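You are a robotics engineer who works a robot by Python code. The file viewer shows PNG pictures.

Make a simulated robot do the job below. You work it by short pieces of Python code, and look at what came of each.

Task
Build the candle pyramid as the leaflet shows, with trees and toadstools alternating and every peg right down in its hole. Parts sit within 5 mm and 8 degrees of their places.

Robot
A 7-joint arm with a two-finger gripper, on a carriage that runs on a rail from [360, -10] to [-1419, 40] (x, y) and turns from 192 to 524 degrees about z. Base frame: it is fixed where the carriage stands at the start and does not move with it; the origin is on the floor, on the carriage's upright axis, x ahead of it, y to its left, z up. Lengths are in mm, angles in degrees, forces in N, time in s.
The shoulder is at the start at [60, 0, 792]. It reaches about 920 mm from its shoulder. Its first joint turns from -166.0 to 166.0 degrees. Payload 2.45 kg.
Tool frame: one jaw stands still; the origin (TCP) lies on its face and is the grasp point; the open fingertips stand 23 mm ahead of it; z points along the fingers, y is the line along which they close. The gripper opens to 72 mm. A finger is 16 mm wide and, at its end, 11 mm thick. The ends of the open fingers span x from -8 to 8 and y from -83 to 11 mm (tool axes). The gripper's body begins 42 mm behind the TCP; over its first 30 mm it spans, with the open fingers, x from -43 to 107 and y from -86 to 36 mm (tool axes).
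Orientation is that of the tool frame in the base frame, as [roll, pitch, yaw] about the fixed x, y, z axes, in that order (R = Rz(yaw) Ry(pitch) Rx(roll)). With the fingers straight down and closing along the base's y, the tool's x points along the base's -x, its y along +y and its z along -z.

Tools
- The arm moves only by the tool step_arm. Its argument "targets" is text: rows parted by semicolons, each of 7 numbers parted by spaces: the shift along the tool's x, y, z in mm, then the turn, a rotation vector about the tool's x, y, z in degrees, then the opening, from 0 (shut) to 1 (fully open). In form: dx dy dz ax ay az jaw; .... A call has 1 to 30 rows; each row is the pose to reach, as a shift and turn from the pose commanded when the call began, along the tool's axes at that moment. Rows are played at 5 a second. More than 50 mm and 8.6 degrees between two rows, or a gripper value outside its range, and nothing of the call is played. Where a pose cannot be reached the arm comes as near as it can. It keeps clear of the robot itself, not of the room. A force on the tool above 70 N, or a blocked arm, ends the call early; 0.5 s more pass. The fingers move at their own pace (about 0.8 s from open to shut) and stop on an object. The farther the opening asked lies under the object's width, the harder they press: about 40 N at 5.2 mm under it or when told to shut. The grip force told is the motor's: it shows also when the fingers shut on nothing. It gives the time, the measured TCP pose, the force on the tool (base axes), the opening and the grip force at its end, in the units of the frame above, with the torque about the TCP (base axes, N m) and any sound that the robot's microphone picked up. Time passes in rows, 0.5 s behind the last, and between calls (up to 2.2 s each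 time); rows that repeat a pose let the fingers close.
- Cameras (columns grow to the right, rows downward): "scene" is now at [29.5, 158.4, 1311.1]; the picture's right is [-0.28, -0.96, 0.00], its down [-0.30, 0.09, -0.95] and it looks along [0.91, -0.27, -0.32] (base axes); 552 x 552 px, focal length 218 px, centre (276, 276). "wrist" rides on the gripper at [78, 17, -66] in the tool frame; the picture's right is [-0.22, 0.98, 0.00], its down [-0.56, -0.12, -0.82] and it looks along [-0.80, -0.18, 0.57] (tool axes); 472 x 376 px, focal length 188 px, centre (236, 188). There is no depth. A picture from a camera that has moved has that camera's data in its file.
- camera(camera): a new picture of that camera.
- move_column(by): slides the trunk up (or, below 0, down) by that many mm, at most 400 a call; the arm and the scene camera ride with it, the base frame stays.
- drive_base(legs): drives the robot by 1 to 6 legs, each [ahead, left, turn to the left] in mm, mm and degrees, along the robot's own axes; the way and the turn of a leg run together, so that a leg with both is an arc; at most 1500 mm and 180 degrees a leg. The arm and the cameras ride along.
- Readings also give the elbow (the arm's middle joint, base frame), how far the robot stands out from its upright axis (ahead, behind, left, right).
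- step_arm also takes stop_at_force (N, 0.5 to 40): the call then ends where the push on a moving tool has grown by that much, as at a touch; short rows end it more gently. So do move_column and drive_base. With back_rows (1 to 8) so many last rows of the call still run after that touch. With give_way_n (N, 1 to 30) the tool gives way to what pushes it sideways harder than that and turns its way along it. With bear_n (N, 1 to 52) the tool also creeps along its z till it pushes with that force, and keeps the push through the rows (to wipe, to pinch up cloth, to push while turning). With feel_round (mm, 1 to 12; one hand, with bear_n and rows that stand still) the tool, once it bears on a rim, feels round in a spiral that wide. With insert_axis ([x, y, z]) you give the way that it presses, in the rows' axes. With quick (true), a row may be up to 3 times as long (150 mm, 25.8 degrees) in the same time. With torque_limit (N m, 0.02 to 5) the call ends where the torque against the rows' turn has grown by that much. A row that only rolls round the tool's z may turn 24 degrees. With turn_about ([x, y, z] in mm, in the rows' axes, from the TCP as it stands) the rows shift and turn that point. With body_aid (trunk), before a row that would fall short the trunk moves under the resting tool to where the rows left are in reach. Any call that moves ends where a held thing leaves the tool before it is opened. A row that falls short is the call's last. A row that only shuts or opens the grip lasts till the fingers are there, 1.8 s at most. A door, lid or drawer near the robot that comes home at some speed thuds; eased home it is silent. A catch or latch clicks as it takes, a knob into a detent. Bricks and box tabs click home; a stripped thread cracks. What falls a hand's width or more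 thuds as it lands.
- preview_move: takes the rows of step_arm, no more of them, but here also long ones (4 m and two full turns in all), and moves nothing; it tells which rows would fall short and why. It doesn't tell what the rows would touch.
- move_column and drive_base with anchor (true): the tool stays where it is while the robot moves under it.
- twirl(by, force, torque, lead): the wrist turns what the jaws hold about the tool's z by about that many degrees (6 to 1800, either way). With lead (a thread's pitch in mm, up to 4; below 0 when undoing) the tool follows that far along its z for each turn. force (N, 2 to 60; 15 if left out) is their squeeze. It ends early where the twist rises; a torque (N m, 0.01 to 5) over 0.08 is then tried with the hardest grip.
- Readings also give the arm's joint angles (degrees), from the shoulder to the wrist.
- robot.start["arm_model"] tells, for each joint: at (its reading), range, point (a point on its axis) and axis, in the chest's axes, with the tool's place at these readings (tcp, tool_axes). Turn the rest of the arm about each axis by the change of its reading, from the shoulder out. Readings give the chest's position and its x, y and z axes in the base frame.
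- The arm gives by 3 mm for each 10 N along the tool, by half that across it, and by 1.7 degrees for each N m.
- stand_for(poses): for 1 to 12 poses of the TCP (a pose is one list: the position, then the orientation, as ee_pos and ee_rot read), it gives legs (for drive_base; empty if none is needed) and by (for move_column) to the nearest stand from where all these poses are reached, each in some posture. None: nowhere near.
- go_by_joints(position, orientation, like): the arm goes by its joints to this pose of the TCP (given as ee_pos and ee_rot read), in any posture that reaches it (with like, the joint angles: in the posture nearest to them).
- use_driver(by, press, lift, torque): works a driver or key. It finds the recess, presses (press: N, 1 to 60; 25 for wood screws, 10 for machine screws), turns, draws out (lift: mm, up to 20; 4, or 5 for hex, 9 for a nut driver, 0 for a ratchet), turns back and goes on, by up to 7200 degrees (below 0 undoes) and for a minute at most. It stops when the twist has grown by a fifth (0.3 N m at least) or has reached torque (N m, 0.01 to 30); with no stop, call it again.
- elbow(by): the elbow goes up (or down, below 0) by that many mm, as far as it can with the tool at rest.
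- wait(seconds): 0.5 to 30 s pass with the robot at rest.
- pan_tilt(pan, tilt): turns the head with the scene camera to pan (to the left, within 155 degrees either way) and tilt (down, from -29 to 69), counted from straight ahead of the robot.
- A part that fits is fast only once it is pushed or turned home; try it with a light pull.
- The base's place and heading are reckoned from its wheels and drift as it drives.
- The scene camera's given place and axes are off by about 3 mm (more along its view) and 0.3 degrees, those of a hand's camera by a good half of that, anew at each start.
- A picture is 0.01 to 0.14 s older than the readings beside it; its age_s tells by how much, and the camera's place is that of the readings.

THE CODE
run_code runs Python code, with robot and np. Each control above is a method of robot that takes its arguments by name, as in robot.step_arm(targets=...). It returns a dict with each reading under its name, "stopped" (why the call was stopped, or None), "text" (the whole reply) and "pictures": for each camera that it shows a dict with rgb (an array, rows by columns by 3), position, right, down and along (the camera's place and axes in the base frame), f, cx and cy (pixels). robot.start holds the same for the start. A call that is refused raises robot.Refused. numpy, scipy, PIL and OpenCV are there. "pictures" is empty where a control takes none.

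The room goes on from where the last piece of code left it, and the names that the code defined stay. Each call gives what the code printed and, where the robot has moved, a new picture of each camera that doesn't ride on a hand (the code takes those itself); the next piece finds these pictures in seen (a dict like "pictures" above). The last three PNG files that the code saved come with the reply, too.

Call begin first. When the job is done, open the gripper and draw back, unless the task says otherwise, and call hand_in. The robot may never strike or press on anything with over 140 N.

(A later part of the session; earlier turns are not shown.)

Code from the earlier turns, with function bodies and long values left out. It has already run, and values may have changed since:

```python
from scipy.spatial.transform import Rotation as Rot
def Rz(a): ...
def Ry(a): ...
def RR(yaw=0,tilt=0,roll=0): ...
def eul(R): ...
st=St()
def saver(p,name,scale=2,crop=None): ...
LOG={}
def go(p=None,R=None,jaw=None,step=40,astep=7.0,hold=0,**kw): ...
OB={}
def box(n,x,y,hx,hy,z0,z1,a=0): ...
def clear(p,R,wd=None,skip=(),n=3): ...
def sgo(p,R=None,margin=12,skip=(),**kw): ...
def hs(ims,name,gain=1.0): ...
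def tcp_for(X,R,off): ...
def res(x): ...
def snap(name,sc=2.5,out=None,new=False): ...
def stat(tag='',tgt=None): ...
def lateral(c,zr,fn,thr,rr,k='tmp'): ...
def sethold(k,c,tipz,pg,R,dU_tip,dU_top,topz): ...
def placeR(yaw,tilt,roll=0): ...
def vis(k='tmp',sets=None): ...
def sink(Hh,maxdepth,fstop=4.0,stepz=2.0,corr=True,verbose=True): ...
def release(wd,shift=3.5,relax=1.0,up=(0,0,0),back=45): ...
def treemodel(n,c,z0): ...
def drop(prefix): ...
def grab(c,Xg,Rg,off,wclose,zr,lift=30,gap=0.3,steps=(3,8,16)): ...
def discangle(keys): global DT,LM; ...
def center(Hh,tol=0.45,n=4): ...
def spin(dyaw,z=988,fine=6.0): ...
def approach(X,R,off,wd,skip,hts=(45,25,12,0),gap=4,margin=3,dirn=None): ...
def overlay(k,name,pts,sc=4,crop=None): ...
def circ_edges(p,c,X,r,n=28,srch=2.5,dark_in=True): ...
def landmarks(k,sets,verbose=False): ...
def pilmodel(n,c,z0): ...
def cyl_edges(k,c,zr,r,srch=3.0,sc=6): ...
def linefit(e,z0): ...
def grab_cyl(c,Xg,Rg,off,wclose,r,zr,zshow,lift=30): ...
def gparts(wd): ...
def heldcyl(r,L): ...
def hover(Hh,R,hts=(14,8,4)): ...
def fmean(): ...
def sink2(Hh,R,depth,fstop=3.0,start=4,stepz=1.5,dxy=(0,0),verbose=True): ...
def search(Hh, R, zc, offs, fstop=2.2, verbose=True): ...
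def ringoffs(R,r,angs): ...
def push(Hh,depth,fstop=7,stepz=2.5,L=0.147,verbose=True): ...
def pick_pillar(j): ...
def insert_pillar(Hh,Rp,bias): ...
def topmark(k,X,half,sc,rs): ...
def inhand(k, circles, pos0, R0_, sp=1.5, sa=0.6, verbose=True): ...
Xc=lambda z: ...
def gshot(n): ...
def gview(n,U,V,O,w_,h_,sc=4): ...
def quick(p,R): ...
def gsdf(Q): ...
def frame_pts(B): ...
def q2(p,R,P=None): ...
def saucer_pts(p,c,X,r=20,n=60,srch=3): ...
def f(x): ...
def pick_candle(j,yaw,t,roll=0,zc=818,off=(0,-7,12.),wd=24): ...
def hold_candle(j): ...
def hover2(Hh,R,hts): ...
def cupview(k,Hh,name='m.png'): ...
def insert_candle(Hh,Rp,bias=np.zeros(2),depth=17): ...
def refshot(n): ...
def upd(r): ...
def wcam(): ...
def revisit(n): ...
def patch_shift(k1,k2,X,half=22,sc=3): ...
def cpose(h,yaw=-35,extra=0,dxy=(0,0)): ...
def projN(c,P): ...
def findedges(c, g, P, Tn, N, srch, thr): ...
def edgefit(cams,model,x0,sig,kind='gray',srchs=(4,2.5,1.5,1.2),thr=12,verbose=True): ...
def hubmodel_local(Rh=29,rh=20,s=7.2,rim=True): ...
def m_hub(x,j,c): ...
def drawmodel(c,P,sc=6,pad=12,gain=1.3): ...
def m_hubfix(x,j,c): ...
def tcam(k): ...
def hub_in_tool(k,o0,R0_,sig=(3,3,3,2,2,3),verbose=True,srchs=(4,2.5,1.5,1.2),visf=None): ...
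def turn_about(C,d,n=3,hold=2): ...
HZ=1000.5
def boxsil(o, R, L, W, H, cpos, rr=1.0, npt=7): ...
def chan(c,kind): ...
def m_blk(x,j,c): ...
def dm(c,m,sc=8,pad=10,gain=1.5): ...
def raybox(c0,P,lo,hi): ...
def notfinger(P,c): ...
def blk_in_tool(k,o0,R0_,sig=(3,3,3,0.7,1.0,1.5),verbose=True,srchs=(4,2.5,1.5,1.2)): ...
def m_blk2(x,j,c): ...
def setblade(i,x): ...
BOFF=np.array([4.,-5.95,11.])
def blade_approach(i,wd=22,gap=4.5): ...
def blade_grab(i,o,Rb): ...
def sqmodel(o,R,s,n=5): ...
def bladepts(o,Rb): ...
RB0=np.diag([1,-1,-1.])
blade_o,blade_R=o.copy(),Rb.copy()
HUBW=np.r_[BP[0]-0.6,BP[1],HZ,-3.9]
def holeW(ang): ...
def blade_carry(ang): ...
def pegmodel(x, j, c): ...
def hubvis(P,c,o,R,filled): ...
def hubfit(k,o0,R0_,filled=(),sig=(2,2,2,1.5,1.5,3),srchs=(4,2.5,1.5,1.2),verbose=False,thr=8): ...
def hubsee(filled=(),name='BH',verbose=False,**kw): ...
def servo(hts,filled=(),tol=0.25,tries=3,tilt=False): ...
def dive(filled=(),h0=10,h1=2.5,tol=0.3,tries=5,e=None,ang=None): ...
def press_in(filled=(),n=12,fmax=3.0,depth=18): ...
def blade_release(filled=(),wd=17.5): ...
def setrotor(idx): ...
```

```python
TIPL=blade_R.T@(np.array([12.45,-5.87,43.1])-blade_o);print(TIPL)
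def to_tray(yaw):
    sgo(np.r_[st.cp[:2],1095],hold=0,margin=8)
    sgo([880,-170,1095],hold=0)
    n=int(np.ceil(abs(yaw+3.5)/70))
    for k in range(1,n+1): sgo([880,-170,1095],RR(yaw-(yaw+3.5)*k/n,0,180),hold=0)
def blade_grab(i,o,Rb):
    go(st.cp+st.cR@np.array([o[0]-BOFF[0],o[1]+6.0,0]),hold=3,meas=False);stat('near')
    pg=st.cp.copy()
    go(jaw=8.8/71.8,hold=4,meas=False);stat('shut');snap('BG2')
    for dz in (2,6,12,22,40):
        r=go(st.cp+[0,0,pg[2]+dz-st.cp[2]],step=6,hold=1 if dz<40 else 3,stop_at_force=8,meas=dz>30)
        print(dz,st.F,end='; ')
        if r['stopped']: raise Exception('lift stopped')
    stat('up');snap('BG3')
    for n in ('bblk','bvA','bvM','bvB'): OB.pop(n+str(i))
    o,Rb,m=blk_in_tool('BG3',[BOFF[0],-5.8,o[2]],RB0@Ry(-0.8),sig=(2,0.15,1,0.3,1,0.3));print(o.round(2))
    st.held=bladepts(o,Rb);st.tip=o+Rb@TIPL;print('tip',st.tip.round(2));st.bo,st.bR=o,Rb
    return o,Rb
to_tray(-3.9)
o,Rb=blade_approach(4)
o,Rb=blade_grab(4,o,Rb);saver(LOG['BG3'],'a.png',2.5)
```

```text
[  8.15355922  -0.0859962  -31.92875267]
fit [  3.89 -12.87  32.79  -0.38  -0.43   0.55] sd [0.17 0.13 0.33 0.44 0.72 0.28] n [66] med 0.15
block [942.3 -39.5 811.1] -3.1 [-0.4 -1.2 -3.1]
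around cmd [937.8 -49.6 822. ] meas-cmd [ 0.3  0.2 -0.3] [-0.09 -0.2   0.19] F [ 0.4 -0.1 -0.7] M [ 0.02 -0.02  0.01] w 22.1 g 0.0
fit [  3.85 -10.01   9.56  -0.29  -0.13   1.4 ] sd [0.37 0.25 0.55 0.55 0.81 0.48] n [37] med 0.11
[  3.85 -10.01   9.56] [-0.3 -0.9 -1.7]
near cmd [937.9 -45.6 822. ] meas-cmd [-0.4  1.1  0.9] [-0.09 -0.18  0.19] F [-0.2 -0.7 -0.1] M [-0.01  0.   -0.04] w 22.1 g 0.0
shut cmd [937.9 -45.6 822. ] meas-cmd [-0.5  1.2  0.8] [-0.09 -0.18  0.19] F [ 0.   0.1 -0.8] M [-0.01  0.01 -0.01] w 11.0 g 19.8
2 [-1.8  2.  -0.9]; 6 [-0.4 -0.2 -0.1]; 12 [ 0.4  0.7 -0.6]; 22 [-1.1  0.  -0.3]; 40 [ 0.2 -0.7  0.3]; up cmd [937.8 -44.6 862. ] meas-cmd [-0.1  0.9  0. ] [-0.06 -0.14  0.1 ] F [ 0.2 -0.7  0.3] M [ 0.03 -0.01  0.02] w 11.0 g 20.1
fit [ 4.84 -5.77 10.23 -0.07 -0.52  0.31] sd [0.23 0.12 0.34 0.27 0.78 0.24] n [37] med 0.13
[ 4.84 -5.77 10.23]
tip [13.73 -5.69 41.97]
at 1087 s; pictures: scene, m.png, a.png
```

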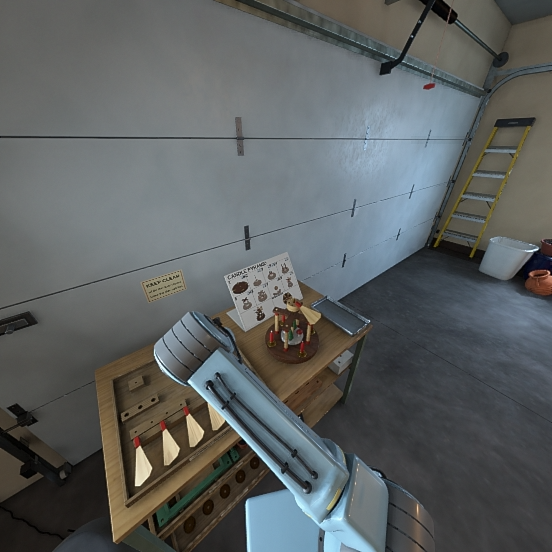

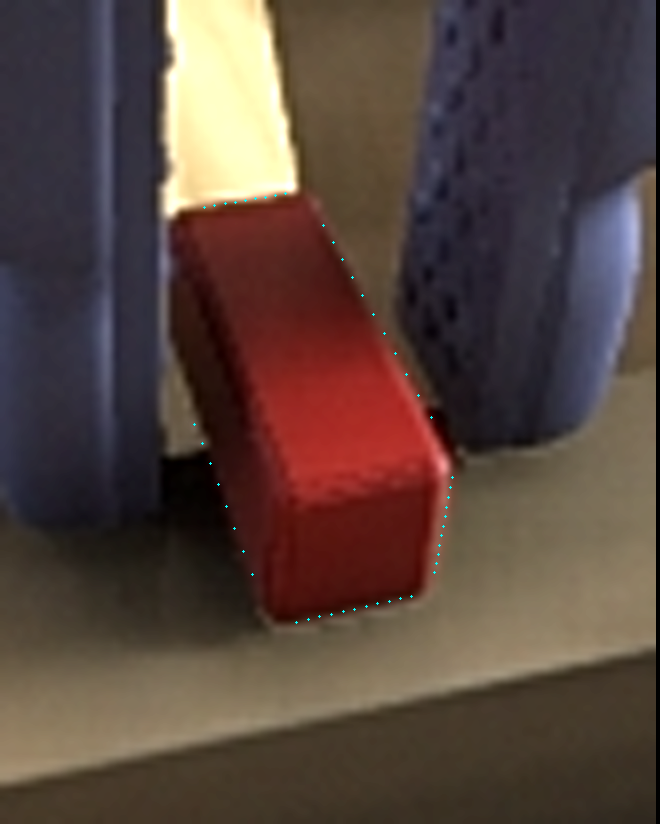

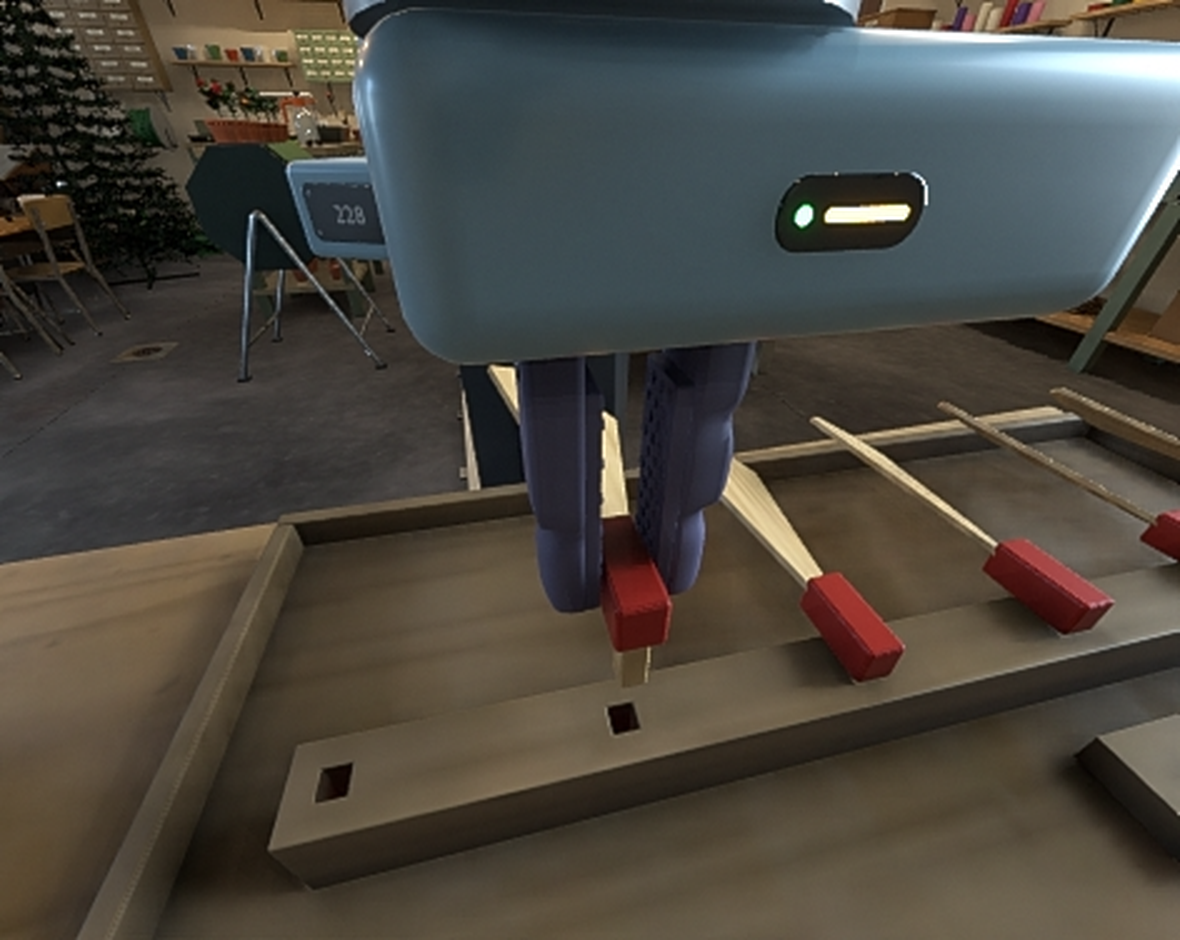

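```python
def blade_carry(ang):
    yaw=ang-180
    sgo(st.cp+[-15,0,70],hold=0)
    sgo([880,-170,1095],RR(-3.5,0,180),hold=3);snap('BK')
    t=st.tip
    xp=edgefit([tcam('BK')],pegmodel,[t[0],t[1],t[2],6.94,0],[0.3,0.5,0.5,0.05,0.01],kind='wood',srchs=(2.5,1.5,1.2),thr=5)
    if np.linalg.norm(xp[:3]-t)<1.2: st.tip=xp[:3].copy()
    else: print('peg fit differs')
    n=int(np.ceil(abs(yaw+3.5)/70))
    for k in range(1,n+1): sgo([880,-170,1095],RR(-3.5+(yaw+3.5)*k/n,0,180),hold=0)
    R=RR(yaw,0,180)
    sgo(tcp_for(holeW(ang)+[0,0,55],R,st.tip),R,hold=2,step=30)
    sgo(tcp_for(holeW(ang)+[0,0,33],R,st.tip),R,hold=4,step=10,margin=8);stat('hover');print(st.q)
    snap('BH0')
HUBW[:2]=st.hubp[:2]
blade_carry(356.1)
st.hubR=st.hubR@Rz(180);st.hubp=np.r_[HUBW[:2],HZ]
FL=(3,)
e,ang=hubsee(FL,verbose=True,srchs=(6,4,2.5,1.5,1.2))
saver(LOG['BH'],'a.png',2.5);hs([dm(tcam('BH'),st.hm,7,25,1.5)],'m.png')
```

```text
fit [13.79 -5.65 41.86  6.97 -0.  ] sd [0.2  0.09 0.37 0.05 0.01] n [26] med 0.09
hover cmd [1000.  -396.7 1073.8] meas-cmd [ 0.4  0.7 -1.1] [-0.01 -0.01 -0.03] F [ 0.1  1.  -0.5] M [-0.01  0.02  0.01] w 11.0 g 19.2
[  0.1  58.1  -2.   40.5 -28.1  97.7 -57.5]
fit [34.04 -7.18 71.9  -0.17  0.22 -0.05] sd [0.06 0.04 0.17 0.34 0.31 0.11] n [103] med 0.07
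 hole-tip [ 0.26 -1.54 29.48] rot [-0.33 -1.62  0.02] hub [ 965.5 -401.6 1001.9] n 114 F [ 0.1  1.  -0.5]
at 1100 s; pictures: scene, a.png, m.png
```

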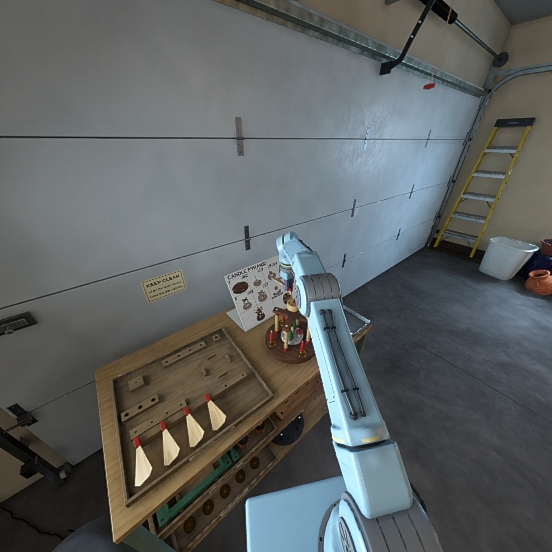

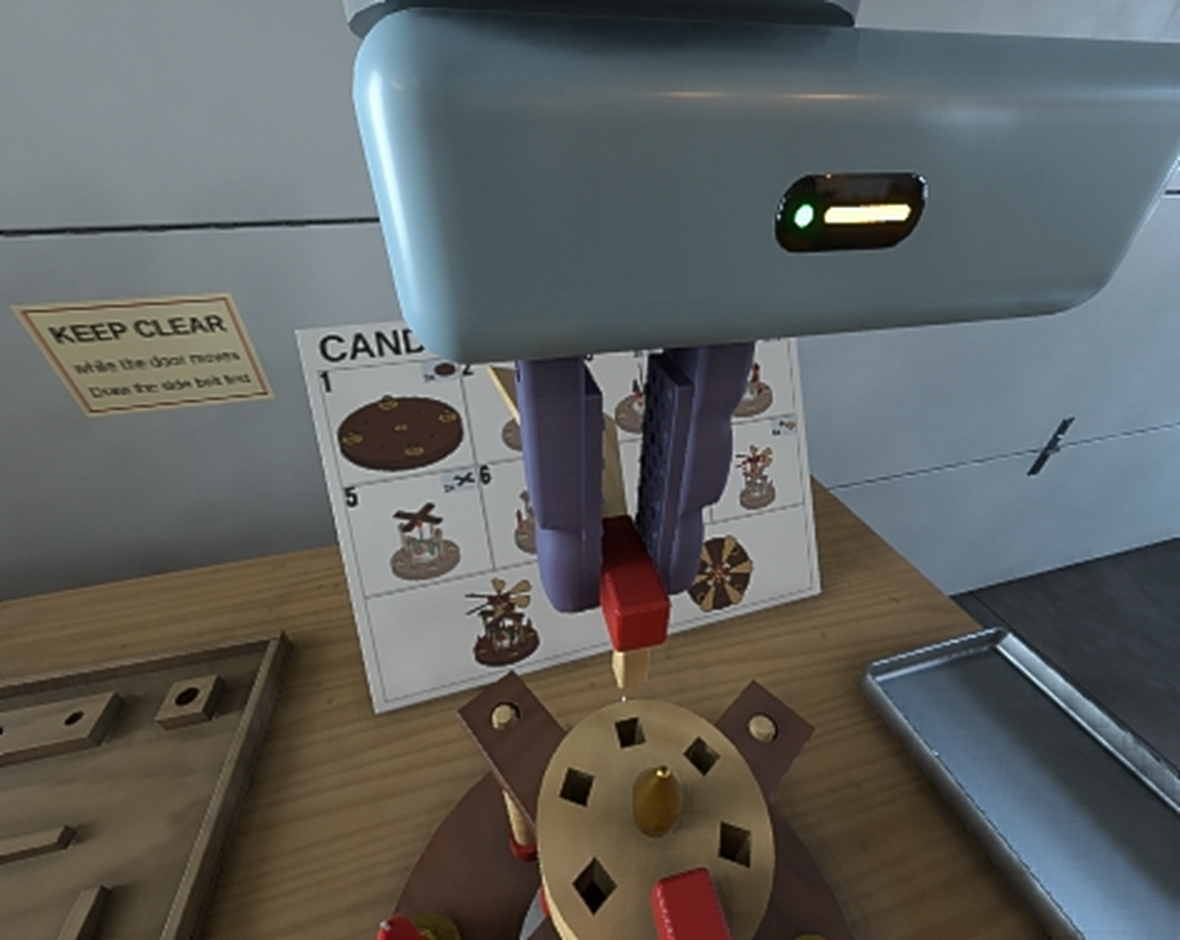

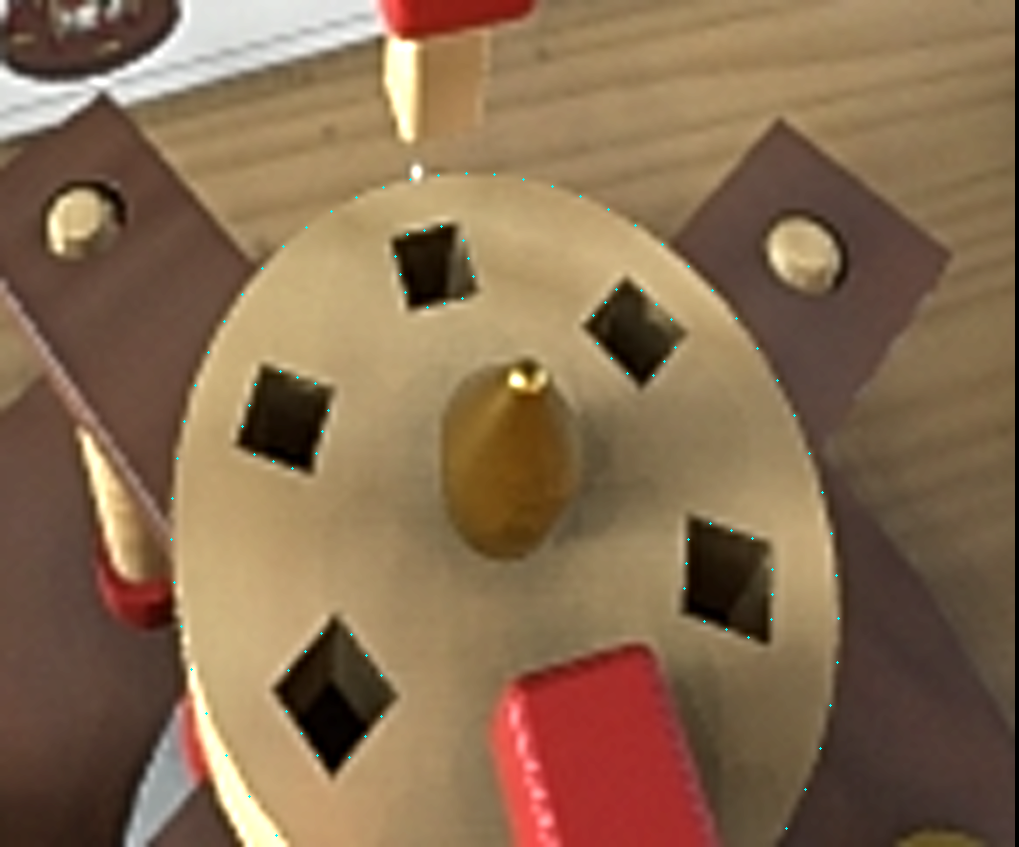

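```python
def lineup(FL,e,ang,tol=0.4,tries=8):
    for it,h in enumerate([12]+[3.8]*tries):
        R=st.cR@Rot.from_rotvec(np.radians([0,0,ang[2]])).as_matrix() if abs(ang[2])>0.5 else st.cR
        g=1.0 if it<2 else 0.7
        X=st.cp+st.cR@(st.tip+e*[g,g,1])+[0,0,h]
        r=go(tcp_for(X,R,st.tip),R,step=6,hold=3,meas=False,**({'stop_at_force':3} if it<2 else {}))
        if r['stopped']: raise Exception('touch')
        e,ang=hubsee(FL)
        if h<5 and np.abs(e[:2]).max()<tol: break
    return e,ang
def press_in(FL=(),n=14,fmax=3.0):
    for i in range(n):
        go(st.cp+[0,0,-2.0],hold=2,meas=False);e,ang=hubsee(FL)
        if st.F[2]>fmax or np.linalg.norm(st.F[:2])>3.5 or abs(ang[:2]).max()>3.2 or e[2]<-19: break
        if e[2]<-3 and np.abs(e[:2]).max()>1.3: print('off');break
    return e,ang
e,ang=lineup(FL,e,ang)
if np.abs(e[:2]).max()<0.6: e,ang=press_in(FL)
hs([dm(tcam('BH'),st.hm,6,35,1.3)],'m.png')
```

```text
hole-tip [ 0.93  0.51 12.35] rot [-0.39 -1.57 -0.01] hub [ 964.6 -401.  1001.6] n 108 F [-0.6 -0.3 -0.3]
 hole-tip [-0.51 -0.51  4.02] rot [-0.4  -1.99 -0.01] hub [ 965.1 -401.6 1001.2] n 99 F [ 0.3 -0.3  0.3]
 hole-tip [-0.51 -0.49  4.01] rot [-0.34 -1.88  0.01] hub [ 965.5 -401.9 1001.1] n 99 F [0.3 0.1 0.2]
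 hole-tip [0.33 0.18 2.93] rot [-0.39 -1.71 -0.02] hub [ 965.  -401.6 1002. ] n 102 F [-0.5 -0.6  0.7]
 hole-tip [-0.05  0.53  1.22] rot [-0.37 -1.79 -0.03] hub [ 965.4 -401.3 1001.7] n 99 F [-0.4  0.1 -0.3]
 hole-tip [ 0.76  0.8  -0.36] rot [-0.36 -1.77  0.25] hub [ 964.6 -400.8 1001.3] n 102 F [ 0.4  0.6 -1.4]
 hole-tip [ 0.14  0.08 -2.97] rot [-0.46 -1.65  0.96] hub [ 965.2 -401.3 1001.9] n 95 F [-0.2 -0.1 -0.1]
 hole-tip [ 0.12  0.08 -4.69] rot [-0.38 -1.8   0.97] hub [ 965.2 -401.3 1001.6] n 95 F [-0.1  0.  -0.4]
 hole-tip [ 0.06 -0.19 -7.35] rot [-0.34 -1.6   0.86] hub [ 965.3 -401.6 1002.3] n 94 F [-0.7  0.5 -0.2]
 hole-tip [ 0.03 -0.18 -9.36] rot [-0.3  -1.65  0.8 ] hub [ 965.3 -401.7 1002.3] n 94 F [ 0.1  0.1 -0.2]
 hole-tip [  0.08  -0.26 -11.43] rot [-0.29 -1.73  0.05] hub [ 965.2 -402.  1002.3] n 92 F [ 0.4 -0.1 -0.9]
 hole-tip [  0.06  -0.23 -12.68] rot [-0.02 -1.45  0.03] hub [ 965.2 -402.  1001.7] n 92 F [-0.4 -0.1  0.3]
 hole-tip [ -0.03  -0.28 -15.19] rot [-0.05 -1.19 -0.02] hub [ 965.3 -402.1 1002.3] n 91 F [ 0.2 -0.4  0.3]
 hole-tip [ -0.06  -0.26 -17.19] rot [-0.16 -0.95 -0.11] hub [ 965.3 -402.1 1002.4] n 90 F [ 0.2 -0.9 -0.1]
 hole-tip [ -0.05  -0.25 -17.57] rot [-0.17  0.76  0.05] hub [ 965.3 -402.  1001.4] n 91 F [1.2 0.5 2.2]
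 hole-tip [ -0.06  -0.22 -17.63] rot [-0.05  1.18 -0.  ] hub [ 965.4 -402.   999.6] n 91 F [ 1.  -0.4  5.5]
at 1113 s; pictures: scene, m.png
```

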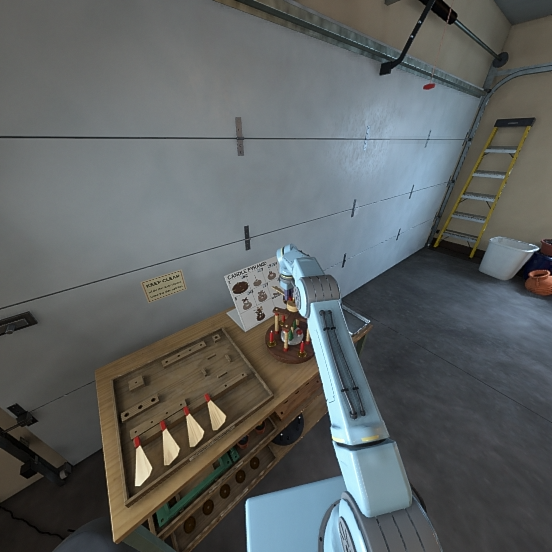

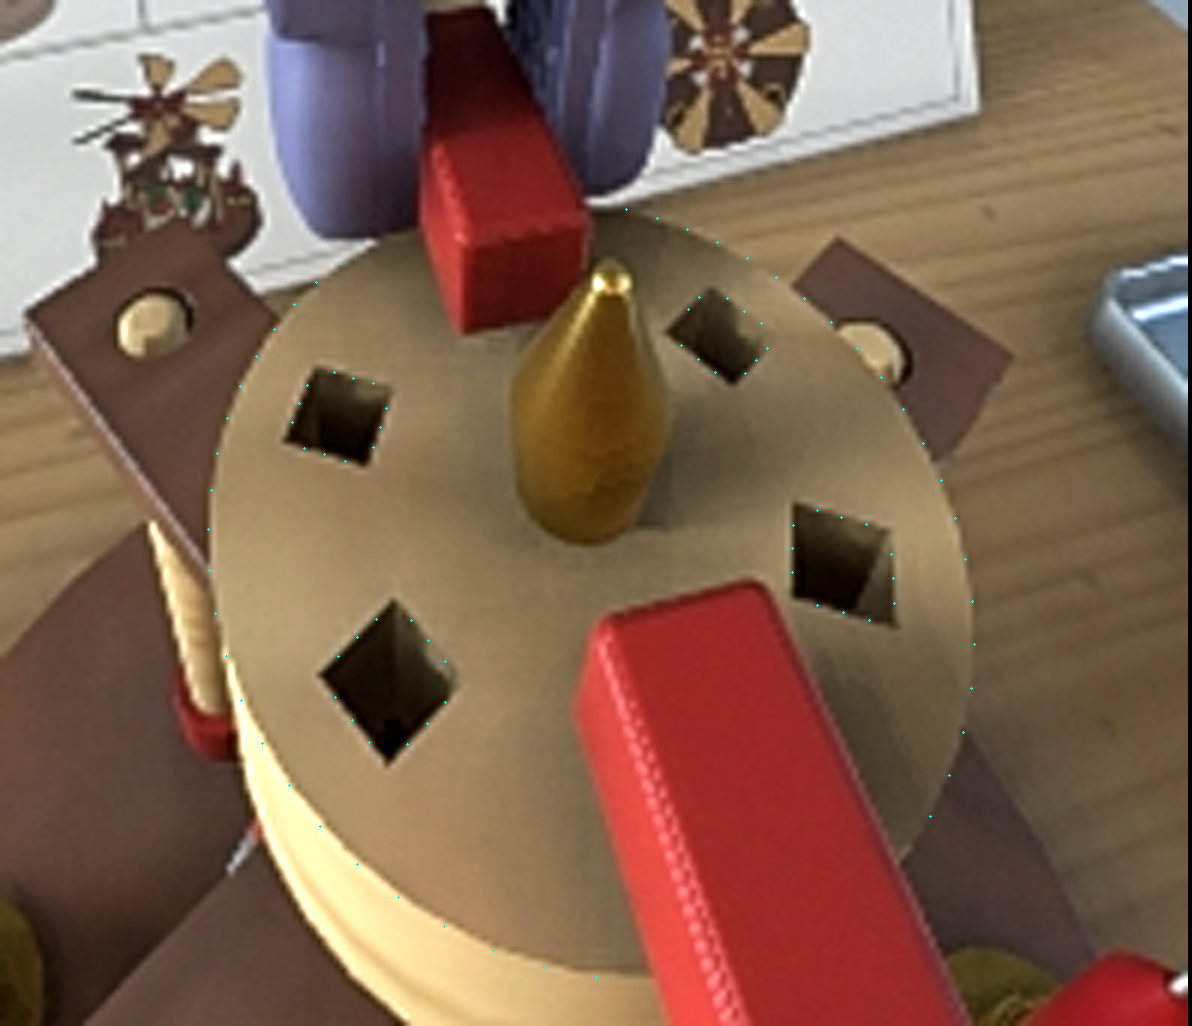

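```python
FILL=[176.1,356.1]
def relidx(ang): return tuple(int(round((a-ang)/60))%6 for a in FILL if int(round((a-ang)/60))%6)
def finish(ang):
    global FL
    go(st.cp+[0,0,1.0],hold=1,meas=False)
    blade_release(FL)
    if not any(abs(a-ang)<1 for a in FILL): FILL.append(ang)
    setrotor(FL+(0,));print('hub',st.hubp.round(1),eul(st.hubR).round(1))
    saver(LOG['BR1'],'b.png',2.5)
def blade_grab(i,o,Rb):
    go(st.cp+st.cR@np.array([o[0]-BOFF[0],o[1]+6.0,min(o[2]-11.3,0)]),hold=3,meas=False);stat('near')
    pg=st.cp.copy()
    go(jaw=8.8/71.8,hold=4,meas=False);stat('shut');snap('BG2')
    for dz in (2,6,12,22,40):
        r=go(st.cp+[0,0,pg[2]+dz-st.cp[2]],step=6,hold=1 if dz<40 else 3,stop_at_force=8,meas=dz>30)
        print(dz,st.F,end='; ')
        if r['stopped']: raise Exception('lift stopped')
    stat('up');snap('BG3')
    for n in ('bblk','bvA','bvM','bvB'): OB.pop(n+str(i))
    o,Rb,m=blk_in_tool('BG3',[BOFF[0],-5.8,max(o[2],11.3)],RB0@Ry(-0.8),sig=(2,0.15,1.5,0.3,1,0.3));print(o.round(2))
    st.held=bladepts(o,Rb);st.tip=o+Rb@TIPL;print('tip',st.tip.round(2));st.bo,st.bR=o,Rb
    return o,Rb
finish(356.1)
to_tray(176.1)
o,Rb=blade_approach(3)
o,Rb=blade_grab(3,o,Rb);saver(LOG['BG3'],'a.png',2)
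```

```text
relax cmd [ 999.4 -398.4 1026. ] meas-cmd [ 0.6  0.4 -1.2] [-0.08  0.12  0.03] F [-0.2 -0.3  2.7] M [-0.01  0.06 -0.04] w 11.0 g 19.6
open cmd [ 999.6 -395.8 1026. ] meas-cmd [ 0.5 -0.2 -2.2] [ 0.04 -0.11  0.06] F [ 0.3 -0.2 -0.1] M [-0.05 -0.03 -0.02] w 17.0 g 0.2
 hole-tip [ -0.53  -3.17 -18.68] rot [0.12 1.15 0.4 ] hub [ 965.8 -402.1 1003.2] n 87 F [ 0.3 -0.2 -0.1]
 hole-tip [-0.43 -2.83 17.67] rot [0.18 0.54 0.4 ] hub [ 966.9 -401.3 1001.7] n 96 F [-0.5 -0.2 -0.6]
hub [ 966.9 -401.3 1001.7] [-0.2  0.5 -4.3]
fit [  3.93 -14.82  30.16  -0.04  -0.16   0.52] sd [0.17 0.13 0.32 0.44 0.72 0.28] n [66] med 0.11
block [946.5  35.3 811.9] -2.7 [-0.  -1.  -2.7]
around cmd [941.8  24.8 822.7] meas-cmd [-0.2 -0.5 -0.5] [-0.02  0.15 -0.1 ] F [-0.2  0.3 -0.1] M [0.   0.04 0.01] w 21.9 g 0.1
fit [  4.56 -10.25  10.69   0.1   -0.28   1.36] sd [0.39 0.27 0.59 0.55 0.84 0.58] n [35] med 0.16
[  4.56 -10.25  10.69] [ 0.1 -1.1 -1.3]
near cmd [942.6  29.1 823.3] meas-cmd [-0.3  0.4  0.1] [ 0.3  -0.16 -0.21] F [ 0.3 -1.1  0.1] M [ 0.   -0.02  0.02] w 21.9 g 0.0
shut cmd [942.6  29.1 823.3] meas-cmd [-0.1  0.9  0.2] [ 0.21 -0.08 -0.28] F [0.  0.3 0.2] M [-0.01  0.02 -0.02] w 11.4 g 17.5
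2 [ 1.1 -2.1 -0.1]; 6 [ 2.   0.4 -0.2]; 12 [ 1.2  1.2 -1. ]; 22 [-0.1  0.2  0.2]; 40 [-0.7 -0.1 -0.3]; up cmd [941.3  29.  863.3] meas-cmd [-1.2 -0.  -0. ] [ 0.12 -0.1  -0.18] F [-0.7 -0.1 -0.3] M [-0.01  0.01  0.  ] w 11.4 g 17.0
fit [ 3.91 -5.85 11.    0.1  -0.37  0.29] sd [0.25 0.13 0.38 0.27 0.8  0.25] n [33] med 0.1
[ 3.91 -5.85 11.  ]
tip [12.71 -5.86 42.76]
at 1141 s; pictures: scene, b.png, m.png, a.png
```

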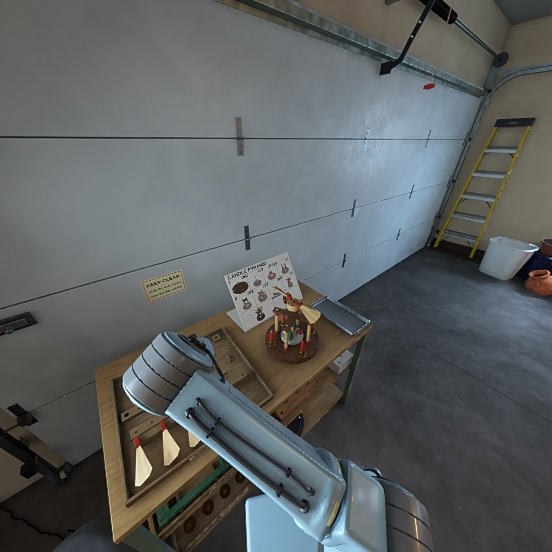

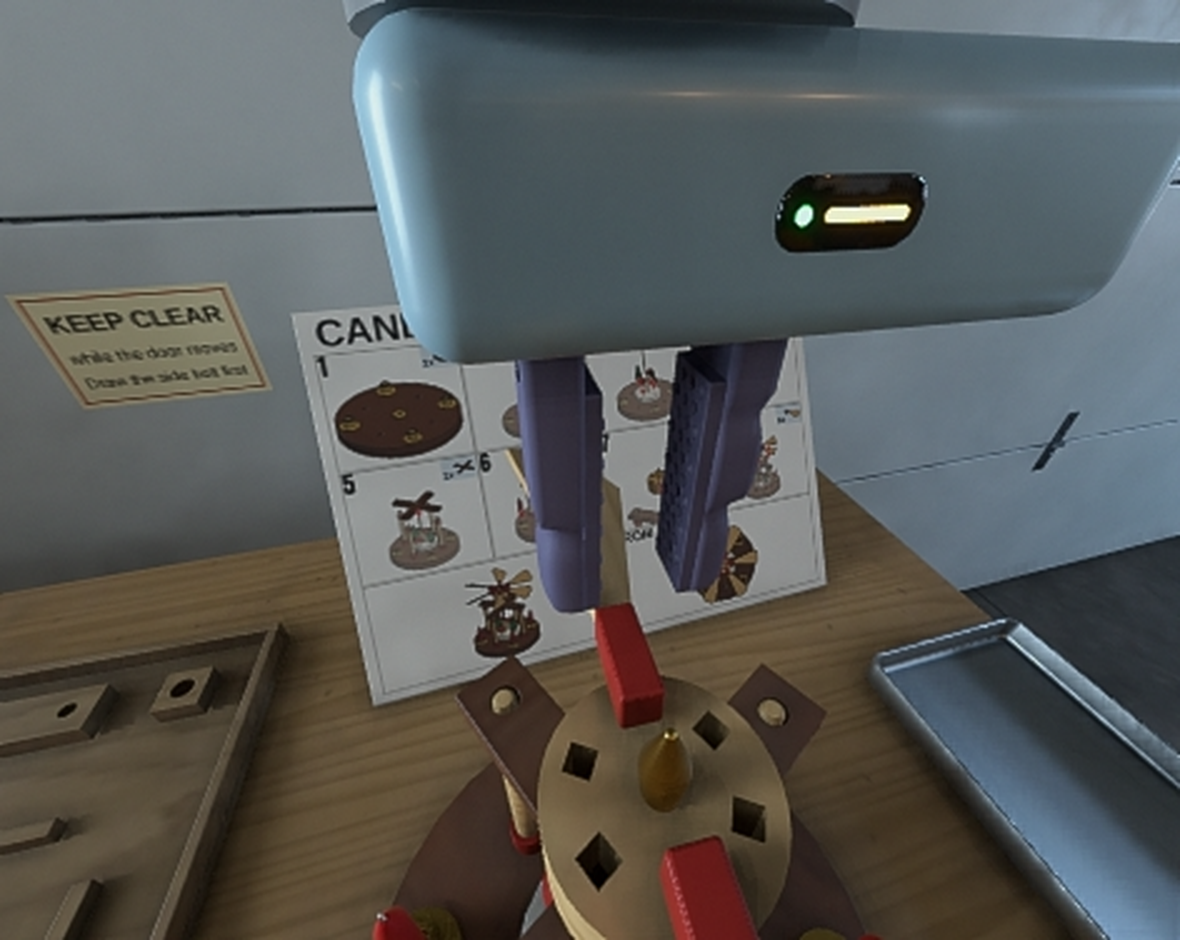

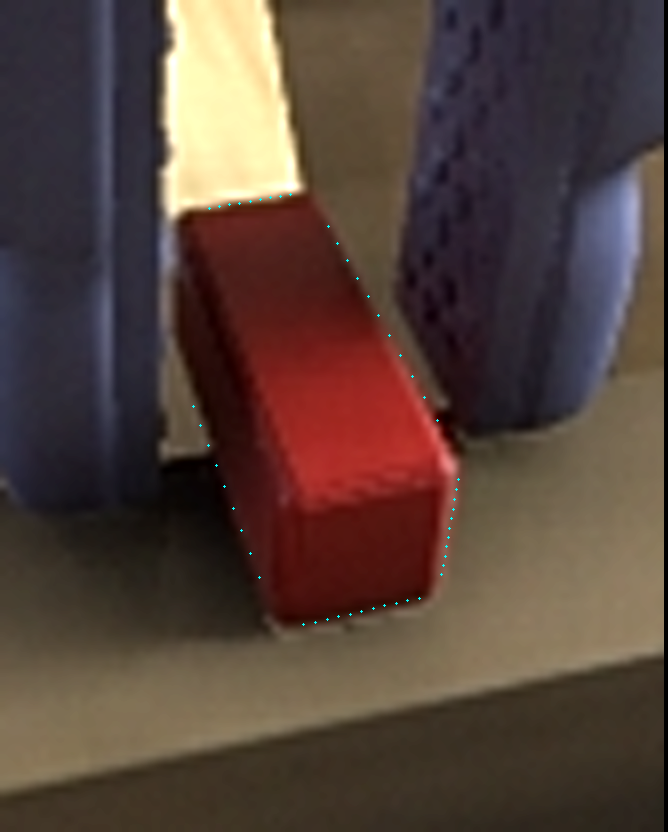

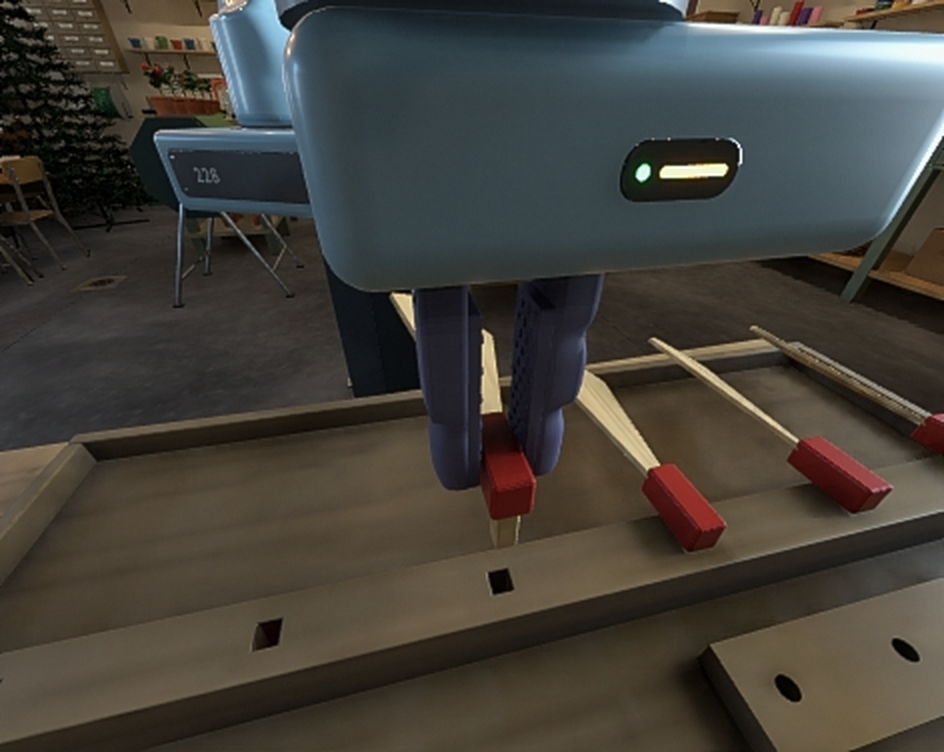

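```python
def blade_hover(ang):
    global FL
    HUBW[:2]=0.5*(HUBW[:2]+st.hubp[:2])
    a0=eul(st.hubR)[2];k=int(round((ang-a0)/60));st.hubR=st.hubR@Rz(60*k);st.hubp=np.r_[HUBW[:2],HZ+0.5]
    blade_carry(ang);FL=relidx(ang);print('FL',FL)
    e,an=hubsee(FL,verbose=True,srchs=(6,4,2.5,1.5,1.2))
    hs([dm(tcam('BH'),st.hm,6,25,1.3)],'a.png')
    if np.abs(e[:2]).max()>4 or abs(an).max()>4: raise Exception('check the fit')
    return e,an
e,ang=blade_hover(236.1)
print('clear at seat',clear(tcp_for(holeW(236.1)-[0,0,17.5],st.cR,st.tip),st.cR,n=8,skip=('HUB',)))
e,ang=lineup(FL,e,ang)
if np.abs(e[:2]).max()<0.6: e,ang=press_in(FL)
hs([dm(tcam('BH'),st.hm,6,35,1.3)],'m.png')
```

```text
fit [12.81 -5.84 42.7   6.98 -0.  ] sd [0.2  0.09 0.36 0.04 0.01] n [26] med 0.11
hover cmd [ 952.1 -431.8 1075.5] meas-cmd [-0.4 -0.1 -0.5] [-0.04  0.1  -0.08] F [-0.1 -0.2  0.1] M [ 0.02 -0.04 -0.04] w 11.4 g 16.7
[ -4.5  54.5 -25.5  51.4  -6.9  92.9  50.4]
FL (5, 2)
fit [33.62 -4.67 73.94 -0.3   0.52  0.02] sd [0.06 0.06 0.2  0.44 0.38 0.14] n [70] med 0.07
 hole-tip [ 0.8   1.06 31.33] rot [0.56 0.26 0.28] hub [ 966.8 -401.3 1001.5] n 96 F [-0.1 -0.2  0.1]
clear at seat [(4.9, 'held', 'RBb3'), (8.6, 'held', 'HUBtip'), (8.7, 'mov', 'RBb3'), (14.8, 'held', 'shaft'), (18.1, 'mov', 'HUBtip'), (18.4, 'fix', 'HUBtip'), (18.5, 'held', 'RBb0'), (20.4, 'fix', 'RBb3')]
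 hole-tip [-2.01  0.21 11.38] rot [ 0.84 -0.79  0.17] hub [ 965.8 -403.1 1001.8] n 86 F [0.5 0.4 0.5]
 hole-tip [ 0.   -0.1   4.45] rot [ 0.71 -0.18  0.22] hub [ 965.7 -403.1 1001.3] n 85 F [ 0.1 -0.5  0.1]
 hole-tip [ 0.48 -0.27  1.83] rot [ 0.7  -0.42  0.21] hub [ 965.9 -402.6 1001.9] n 81 F [-0.5 -0.7 -0.5]
 hole-tip [ 0.37 -0.25 -0.58] rot [ 1.21 -1.26  0.18] hub [ 965.8 -402.7 1002. ] n 78 F [-0.2  0.9 -1.1]
 hole-tip [-0.05  0.27 -2.37] rot [ 0.46 -1.05  0.38] hub [ 966.1 -403.3 1001.8] n 76 F [-0.4  1.2 -0.9]
 hole-tip [ 0.16  0.31 -4.88] rot [ 0.15 -0.34  0.35] hub [ 966.2 -403.2 1002.6] n 76 F [ 0.6 -0.7  0.1]
 hole-tip [ 0.16  0.29 -7.57] rot [ 0.46 -1.42  0.35] hub [ 966.2 -403.2 1002.9] n 76 F [0.2 0.  0.4]
 hole-tip [ 0.11  0.28 -8.33] rot [ 0.15 -0.87  0.33] hub [ 966.2 -403.2 1001.9] n 76 F [ 0.5 -0.4 -0.2]
 hole-tip [  0.08   0.3  -10.42] rot [ 0.09 -0.94  0.33] hub [ 966.2 -403.2 1001.9] n 76 F [ 0.  -0.4  0. ]
 hole-tip [ -0.01   0.33 -12.14] rot [-0.1   0.22  0.54] hub [ 966.2 -403.4 1002.1] n 76 F [-0.3 -0.5 -0.1]
 hole-tip [ -0.06   0.3  -13.83] rot [-0.04 -0.24  0.66] hub [ 966.2 -403.4 1001.6] n 75 F [0.3 0.2 0. ]
 hole-tip [ -0.01   0.25 -15.72] rot [0.03 0.02 0.99] hub [ 966.3 -403.4 1001.6] n 73 F [-0.5  1.   0. ]
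 hole-tip [  0.11   0.04 -17.84] rot [-0.07  0.13  0.84] hub [ 966.1 -403.2 1001.7] n 72 F [0.5 0.3 0.1]
 hole-tip [  0.07  -0.01 -17.79] rot [-0.05  1.16  0.9 ] hub [ 966.1 -403.2 1000. ] n 71 F [-0.3  0.   2.8]
 hole-tip [  0.03   0.   -18.25] rot [0.08 1.08 0.61] hub [ 966.  -403.2  998.5] n 70 F [-1.2 -0.4  5.6]
at 1162 s; pictures: scene, a.png, m.png
```

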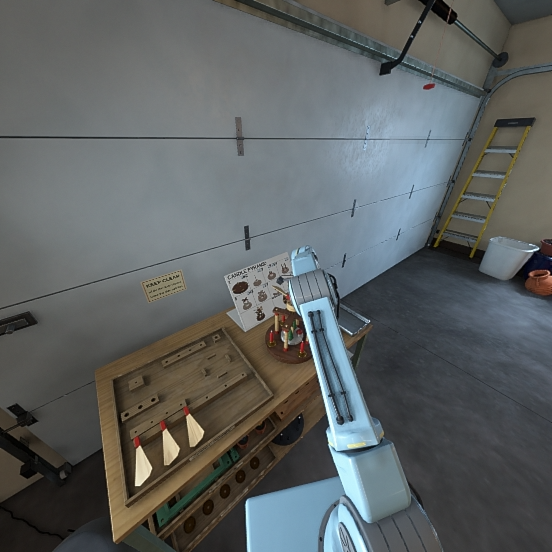

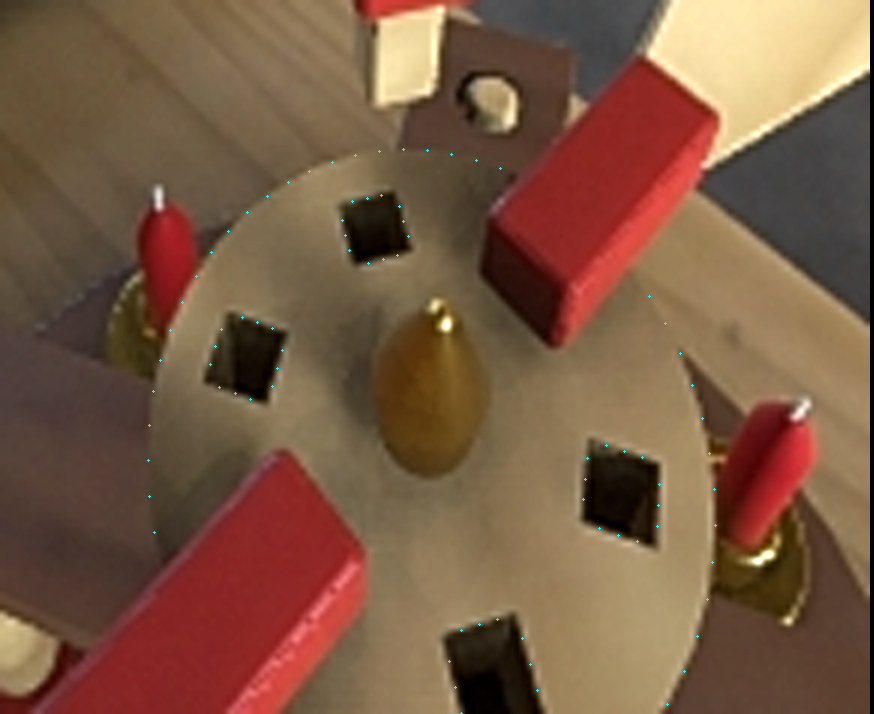

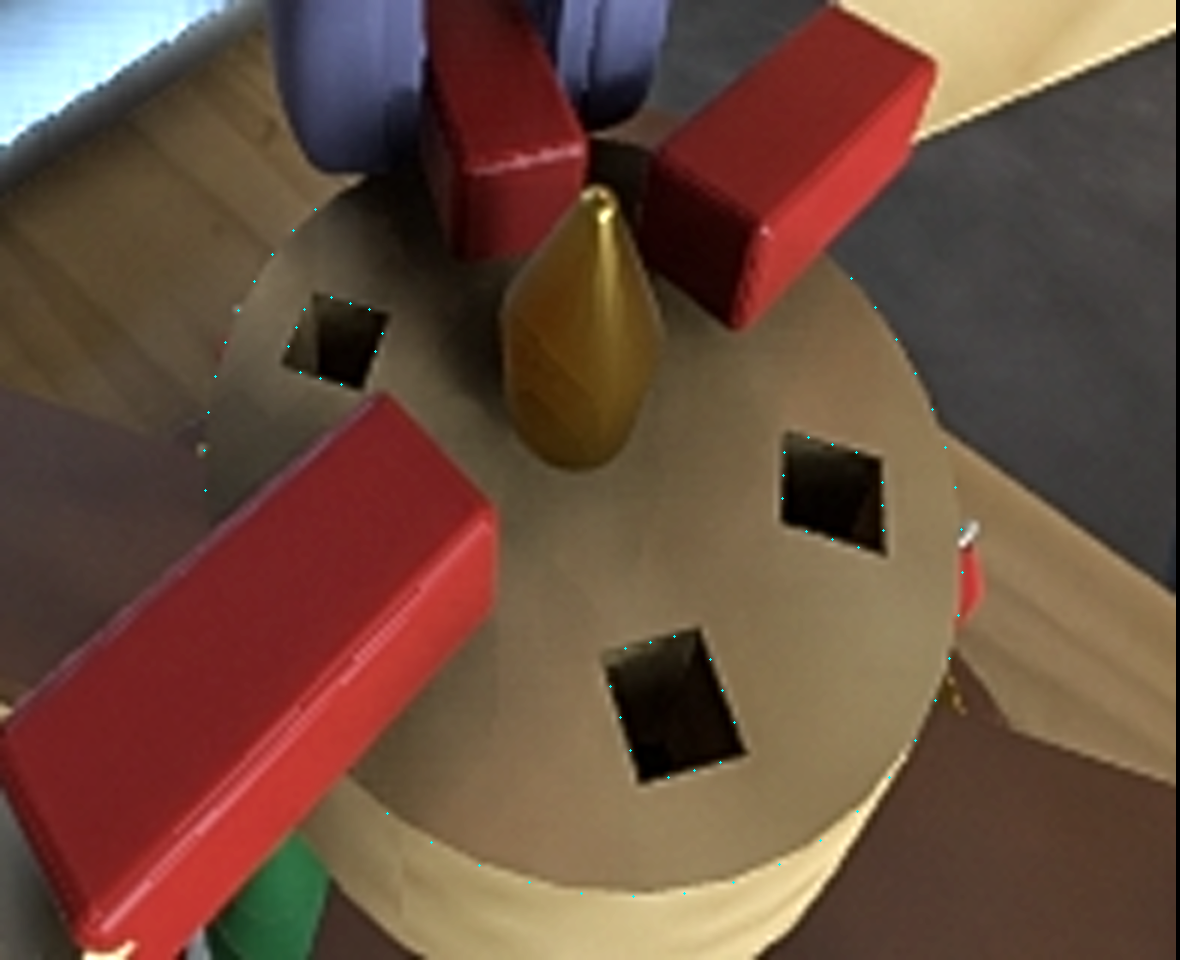

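```python
finish(236.1)
to_tray(56.1)
o,Rb=blade_approach(2)
o,Rb=blade_grab(2,o,Rb);saver(LOG['BG3'],'a.png',2)
```

```text
relax cmd [ 952.3 -433.5 1025.2] meas-cmd [-0.7  2.1  0.1] [ 0.07 -0.07 -0.05] F [-0.4  0.   0.7] M [ 0.04 -0.01 -0.01] w 11.4 g 17.3
open cmd [ 954.6 -435.  1025.2] meas-cmd [ 1.1  1.2 -0.6] [ 0.06 -0.05 -0.07] F [-0.6 -0.2  0. ] M [ 0.02  0.   -0.02] w 17.3 g 0.1
 hole-tip [ -0.76  -3.9  -18.51] rot [0.08 1.22 0.75] hub [ 964.6 -403.2 1001.4] n 69 F [-0.6 -0.2  0. ]
 hole-tip [-1.14 -3.11 16.29] rot [0.27 1.55 0.94] hub [ 965.  -402.5 1001.4] n 78 F [0.2 0.8 0.4]
hub [ 965.  -402.5 1001.4] [  -0.4    1.5 -125. ]
fit [  4.74 -13.46  34.98   0.08  -0.25   0.38] sd [0.17 0.13 0.33 0.45 0.74 0.28] n [66] med 0.16
block [951.5 109.2 810.5] -2.8 [ 0.1 -1.1 -2.8]
around cmd [947.1  99.3 821.8] meas-cmd [0.4 0.7 0.6] [-0.11  0.34  0.16] F [ 0.1 -0.1  1. ] M [ 0.01  0.   -0.01] w 22.1 g 0.2
fit [ 3.57 -9.7  10.23 -0.11  0.04  1.29] sd [0.39 0.26 0.58 0.55 0.83 0.5 ] n [34] med 0.14
[ 3.57 -9.7  10.23] [-0.1 -0.8 -1.5]
near cmd [946.9 103.  822.9] meas-cmd [0.6 0.2 0.8] [-0.1   0.35  0.18] F [0.1 0.4 0.7] M [0.   0.01 0.  ] w 22.1 g 0.2
shut cmd [946.9 103.  822.9] meas-cmd [0.5 0.4 0.8] [-0.09  0.36  0.18] F [-0.4  0.5  0.2] M [0.02 0.01 0.  ] w 11.3 g 16.7
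2 [0.  0.2 0.7]; 6 [ 0.5 -0.3 -0.7]; 12 [-3.4  0.8 -1.9]; 22 [-0.2 -0.3 -0.5]; 40 [-0.4 -0.6  0. ]; up cmd [946.9 102.2 864.4] meas-cmd [ 0.  -0.7  1.3] [-0.08  0.17  0.1 ] F [-0.4 -0.6  0. ] M [ 0.04  0.02 -0.01] w 11.3 g 16.6
fit [ 4.4  -5.87 11.51  0.16 -0.91  0.33] sd [0.24 0.12 0.36 0.27 0.8  0.25] n [35] med 0.08
[ 4.4  -5.87 11.51]
tip [13.5  -5.92 43.18]
at 1186 s; pictures: scene, b.png, m.png, a.png
```

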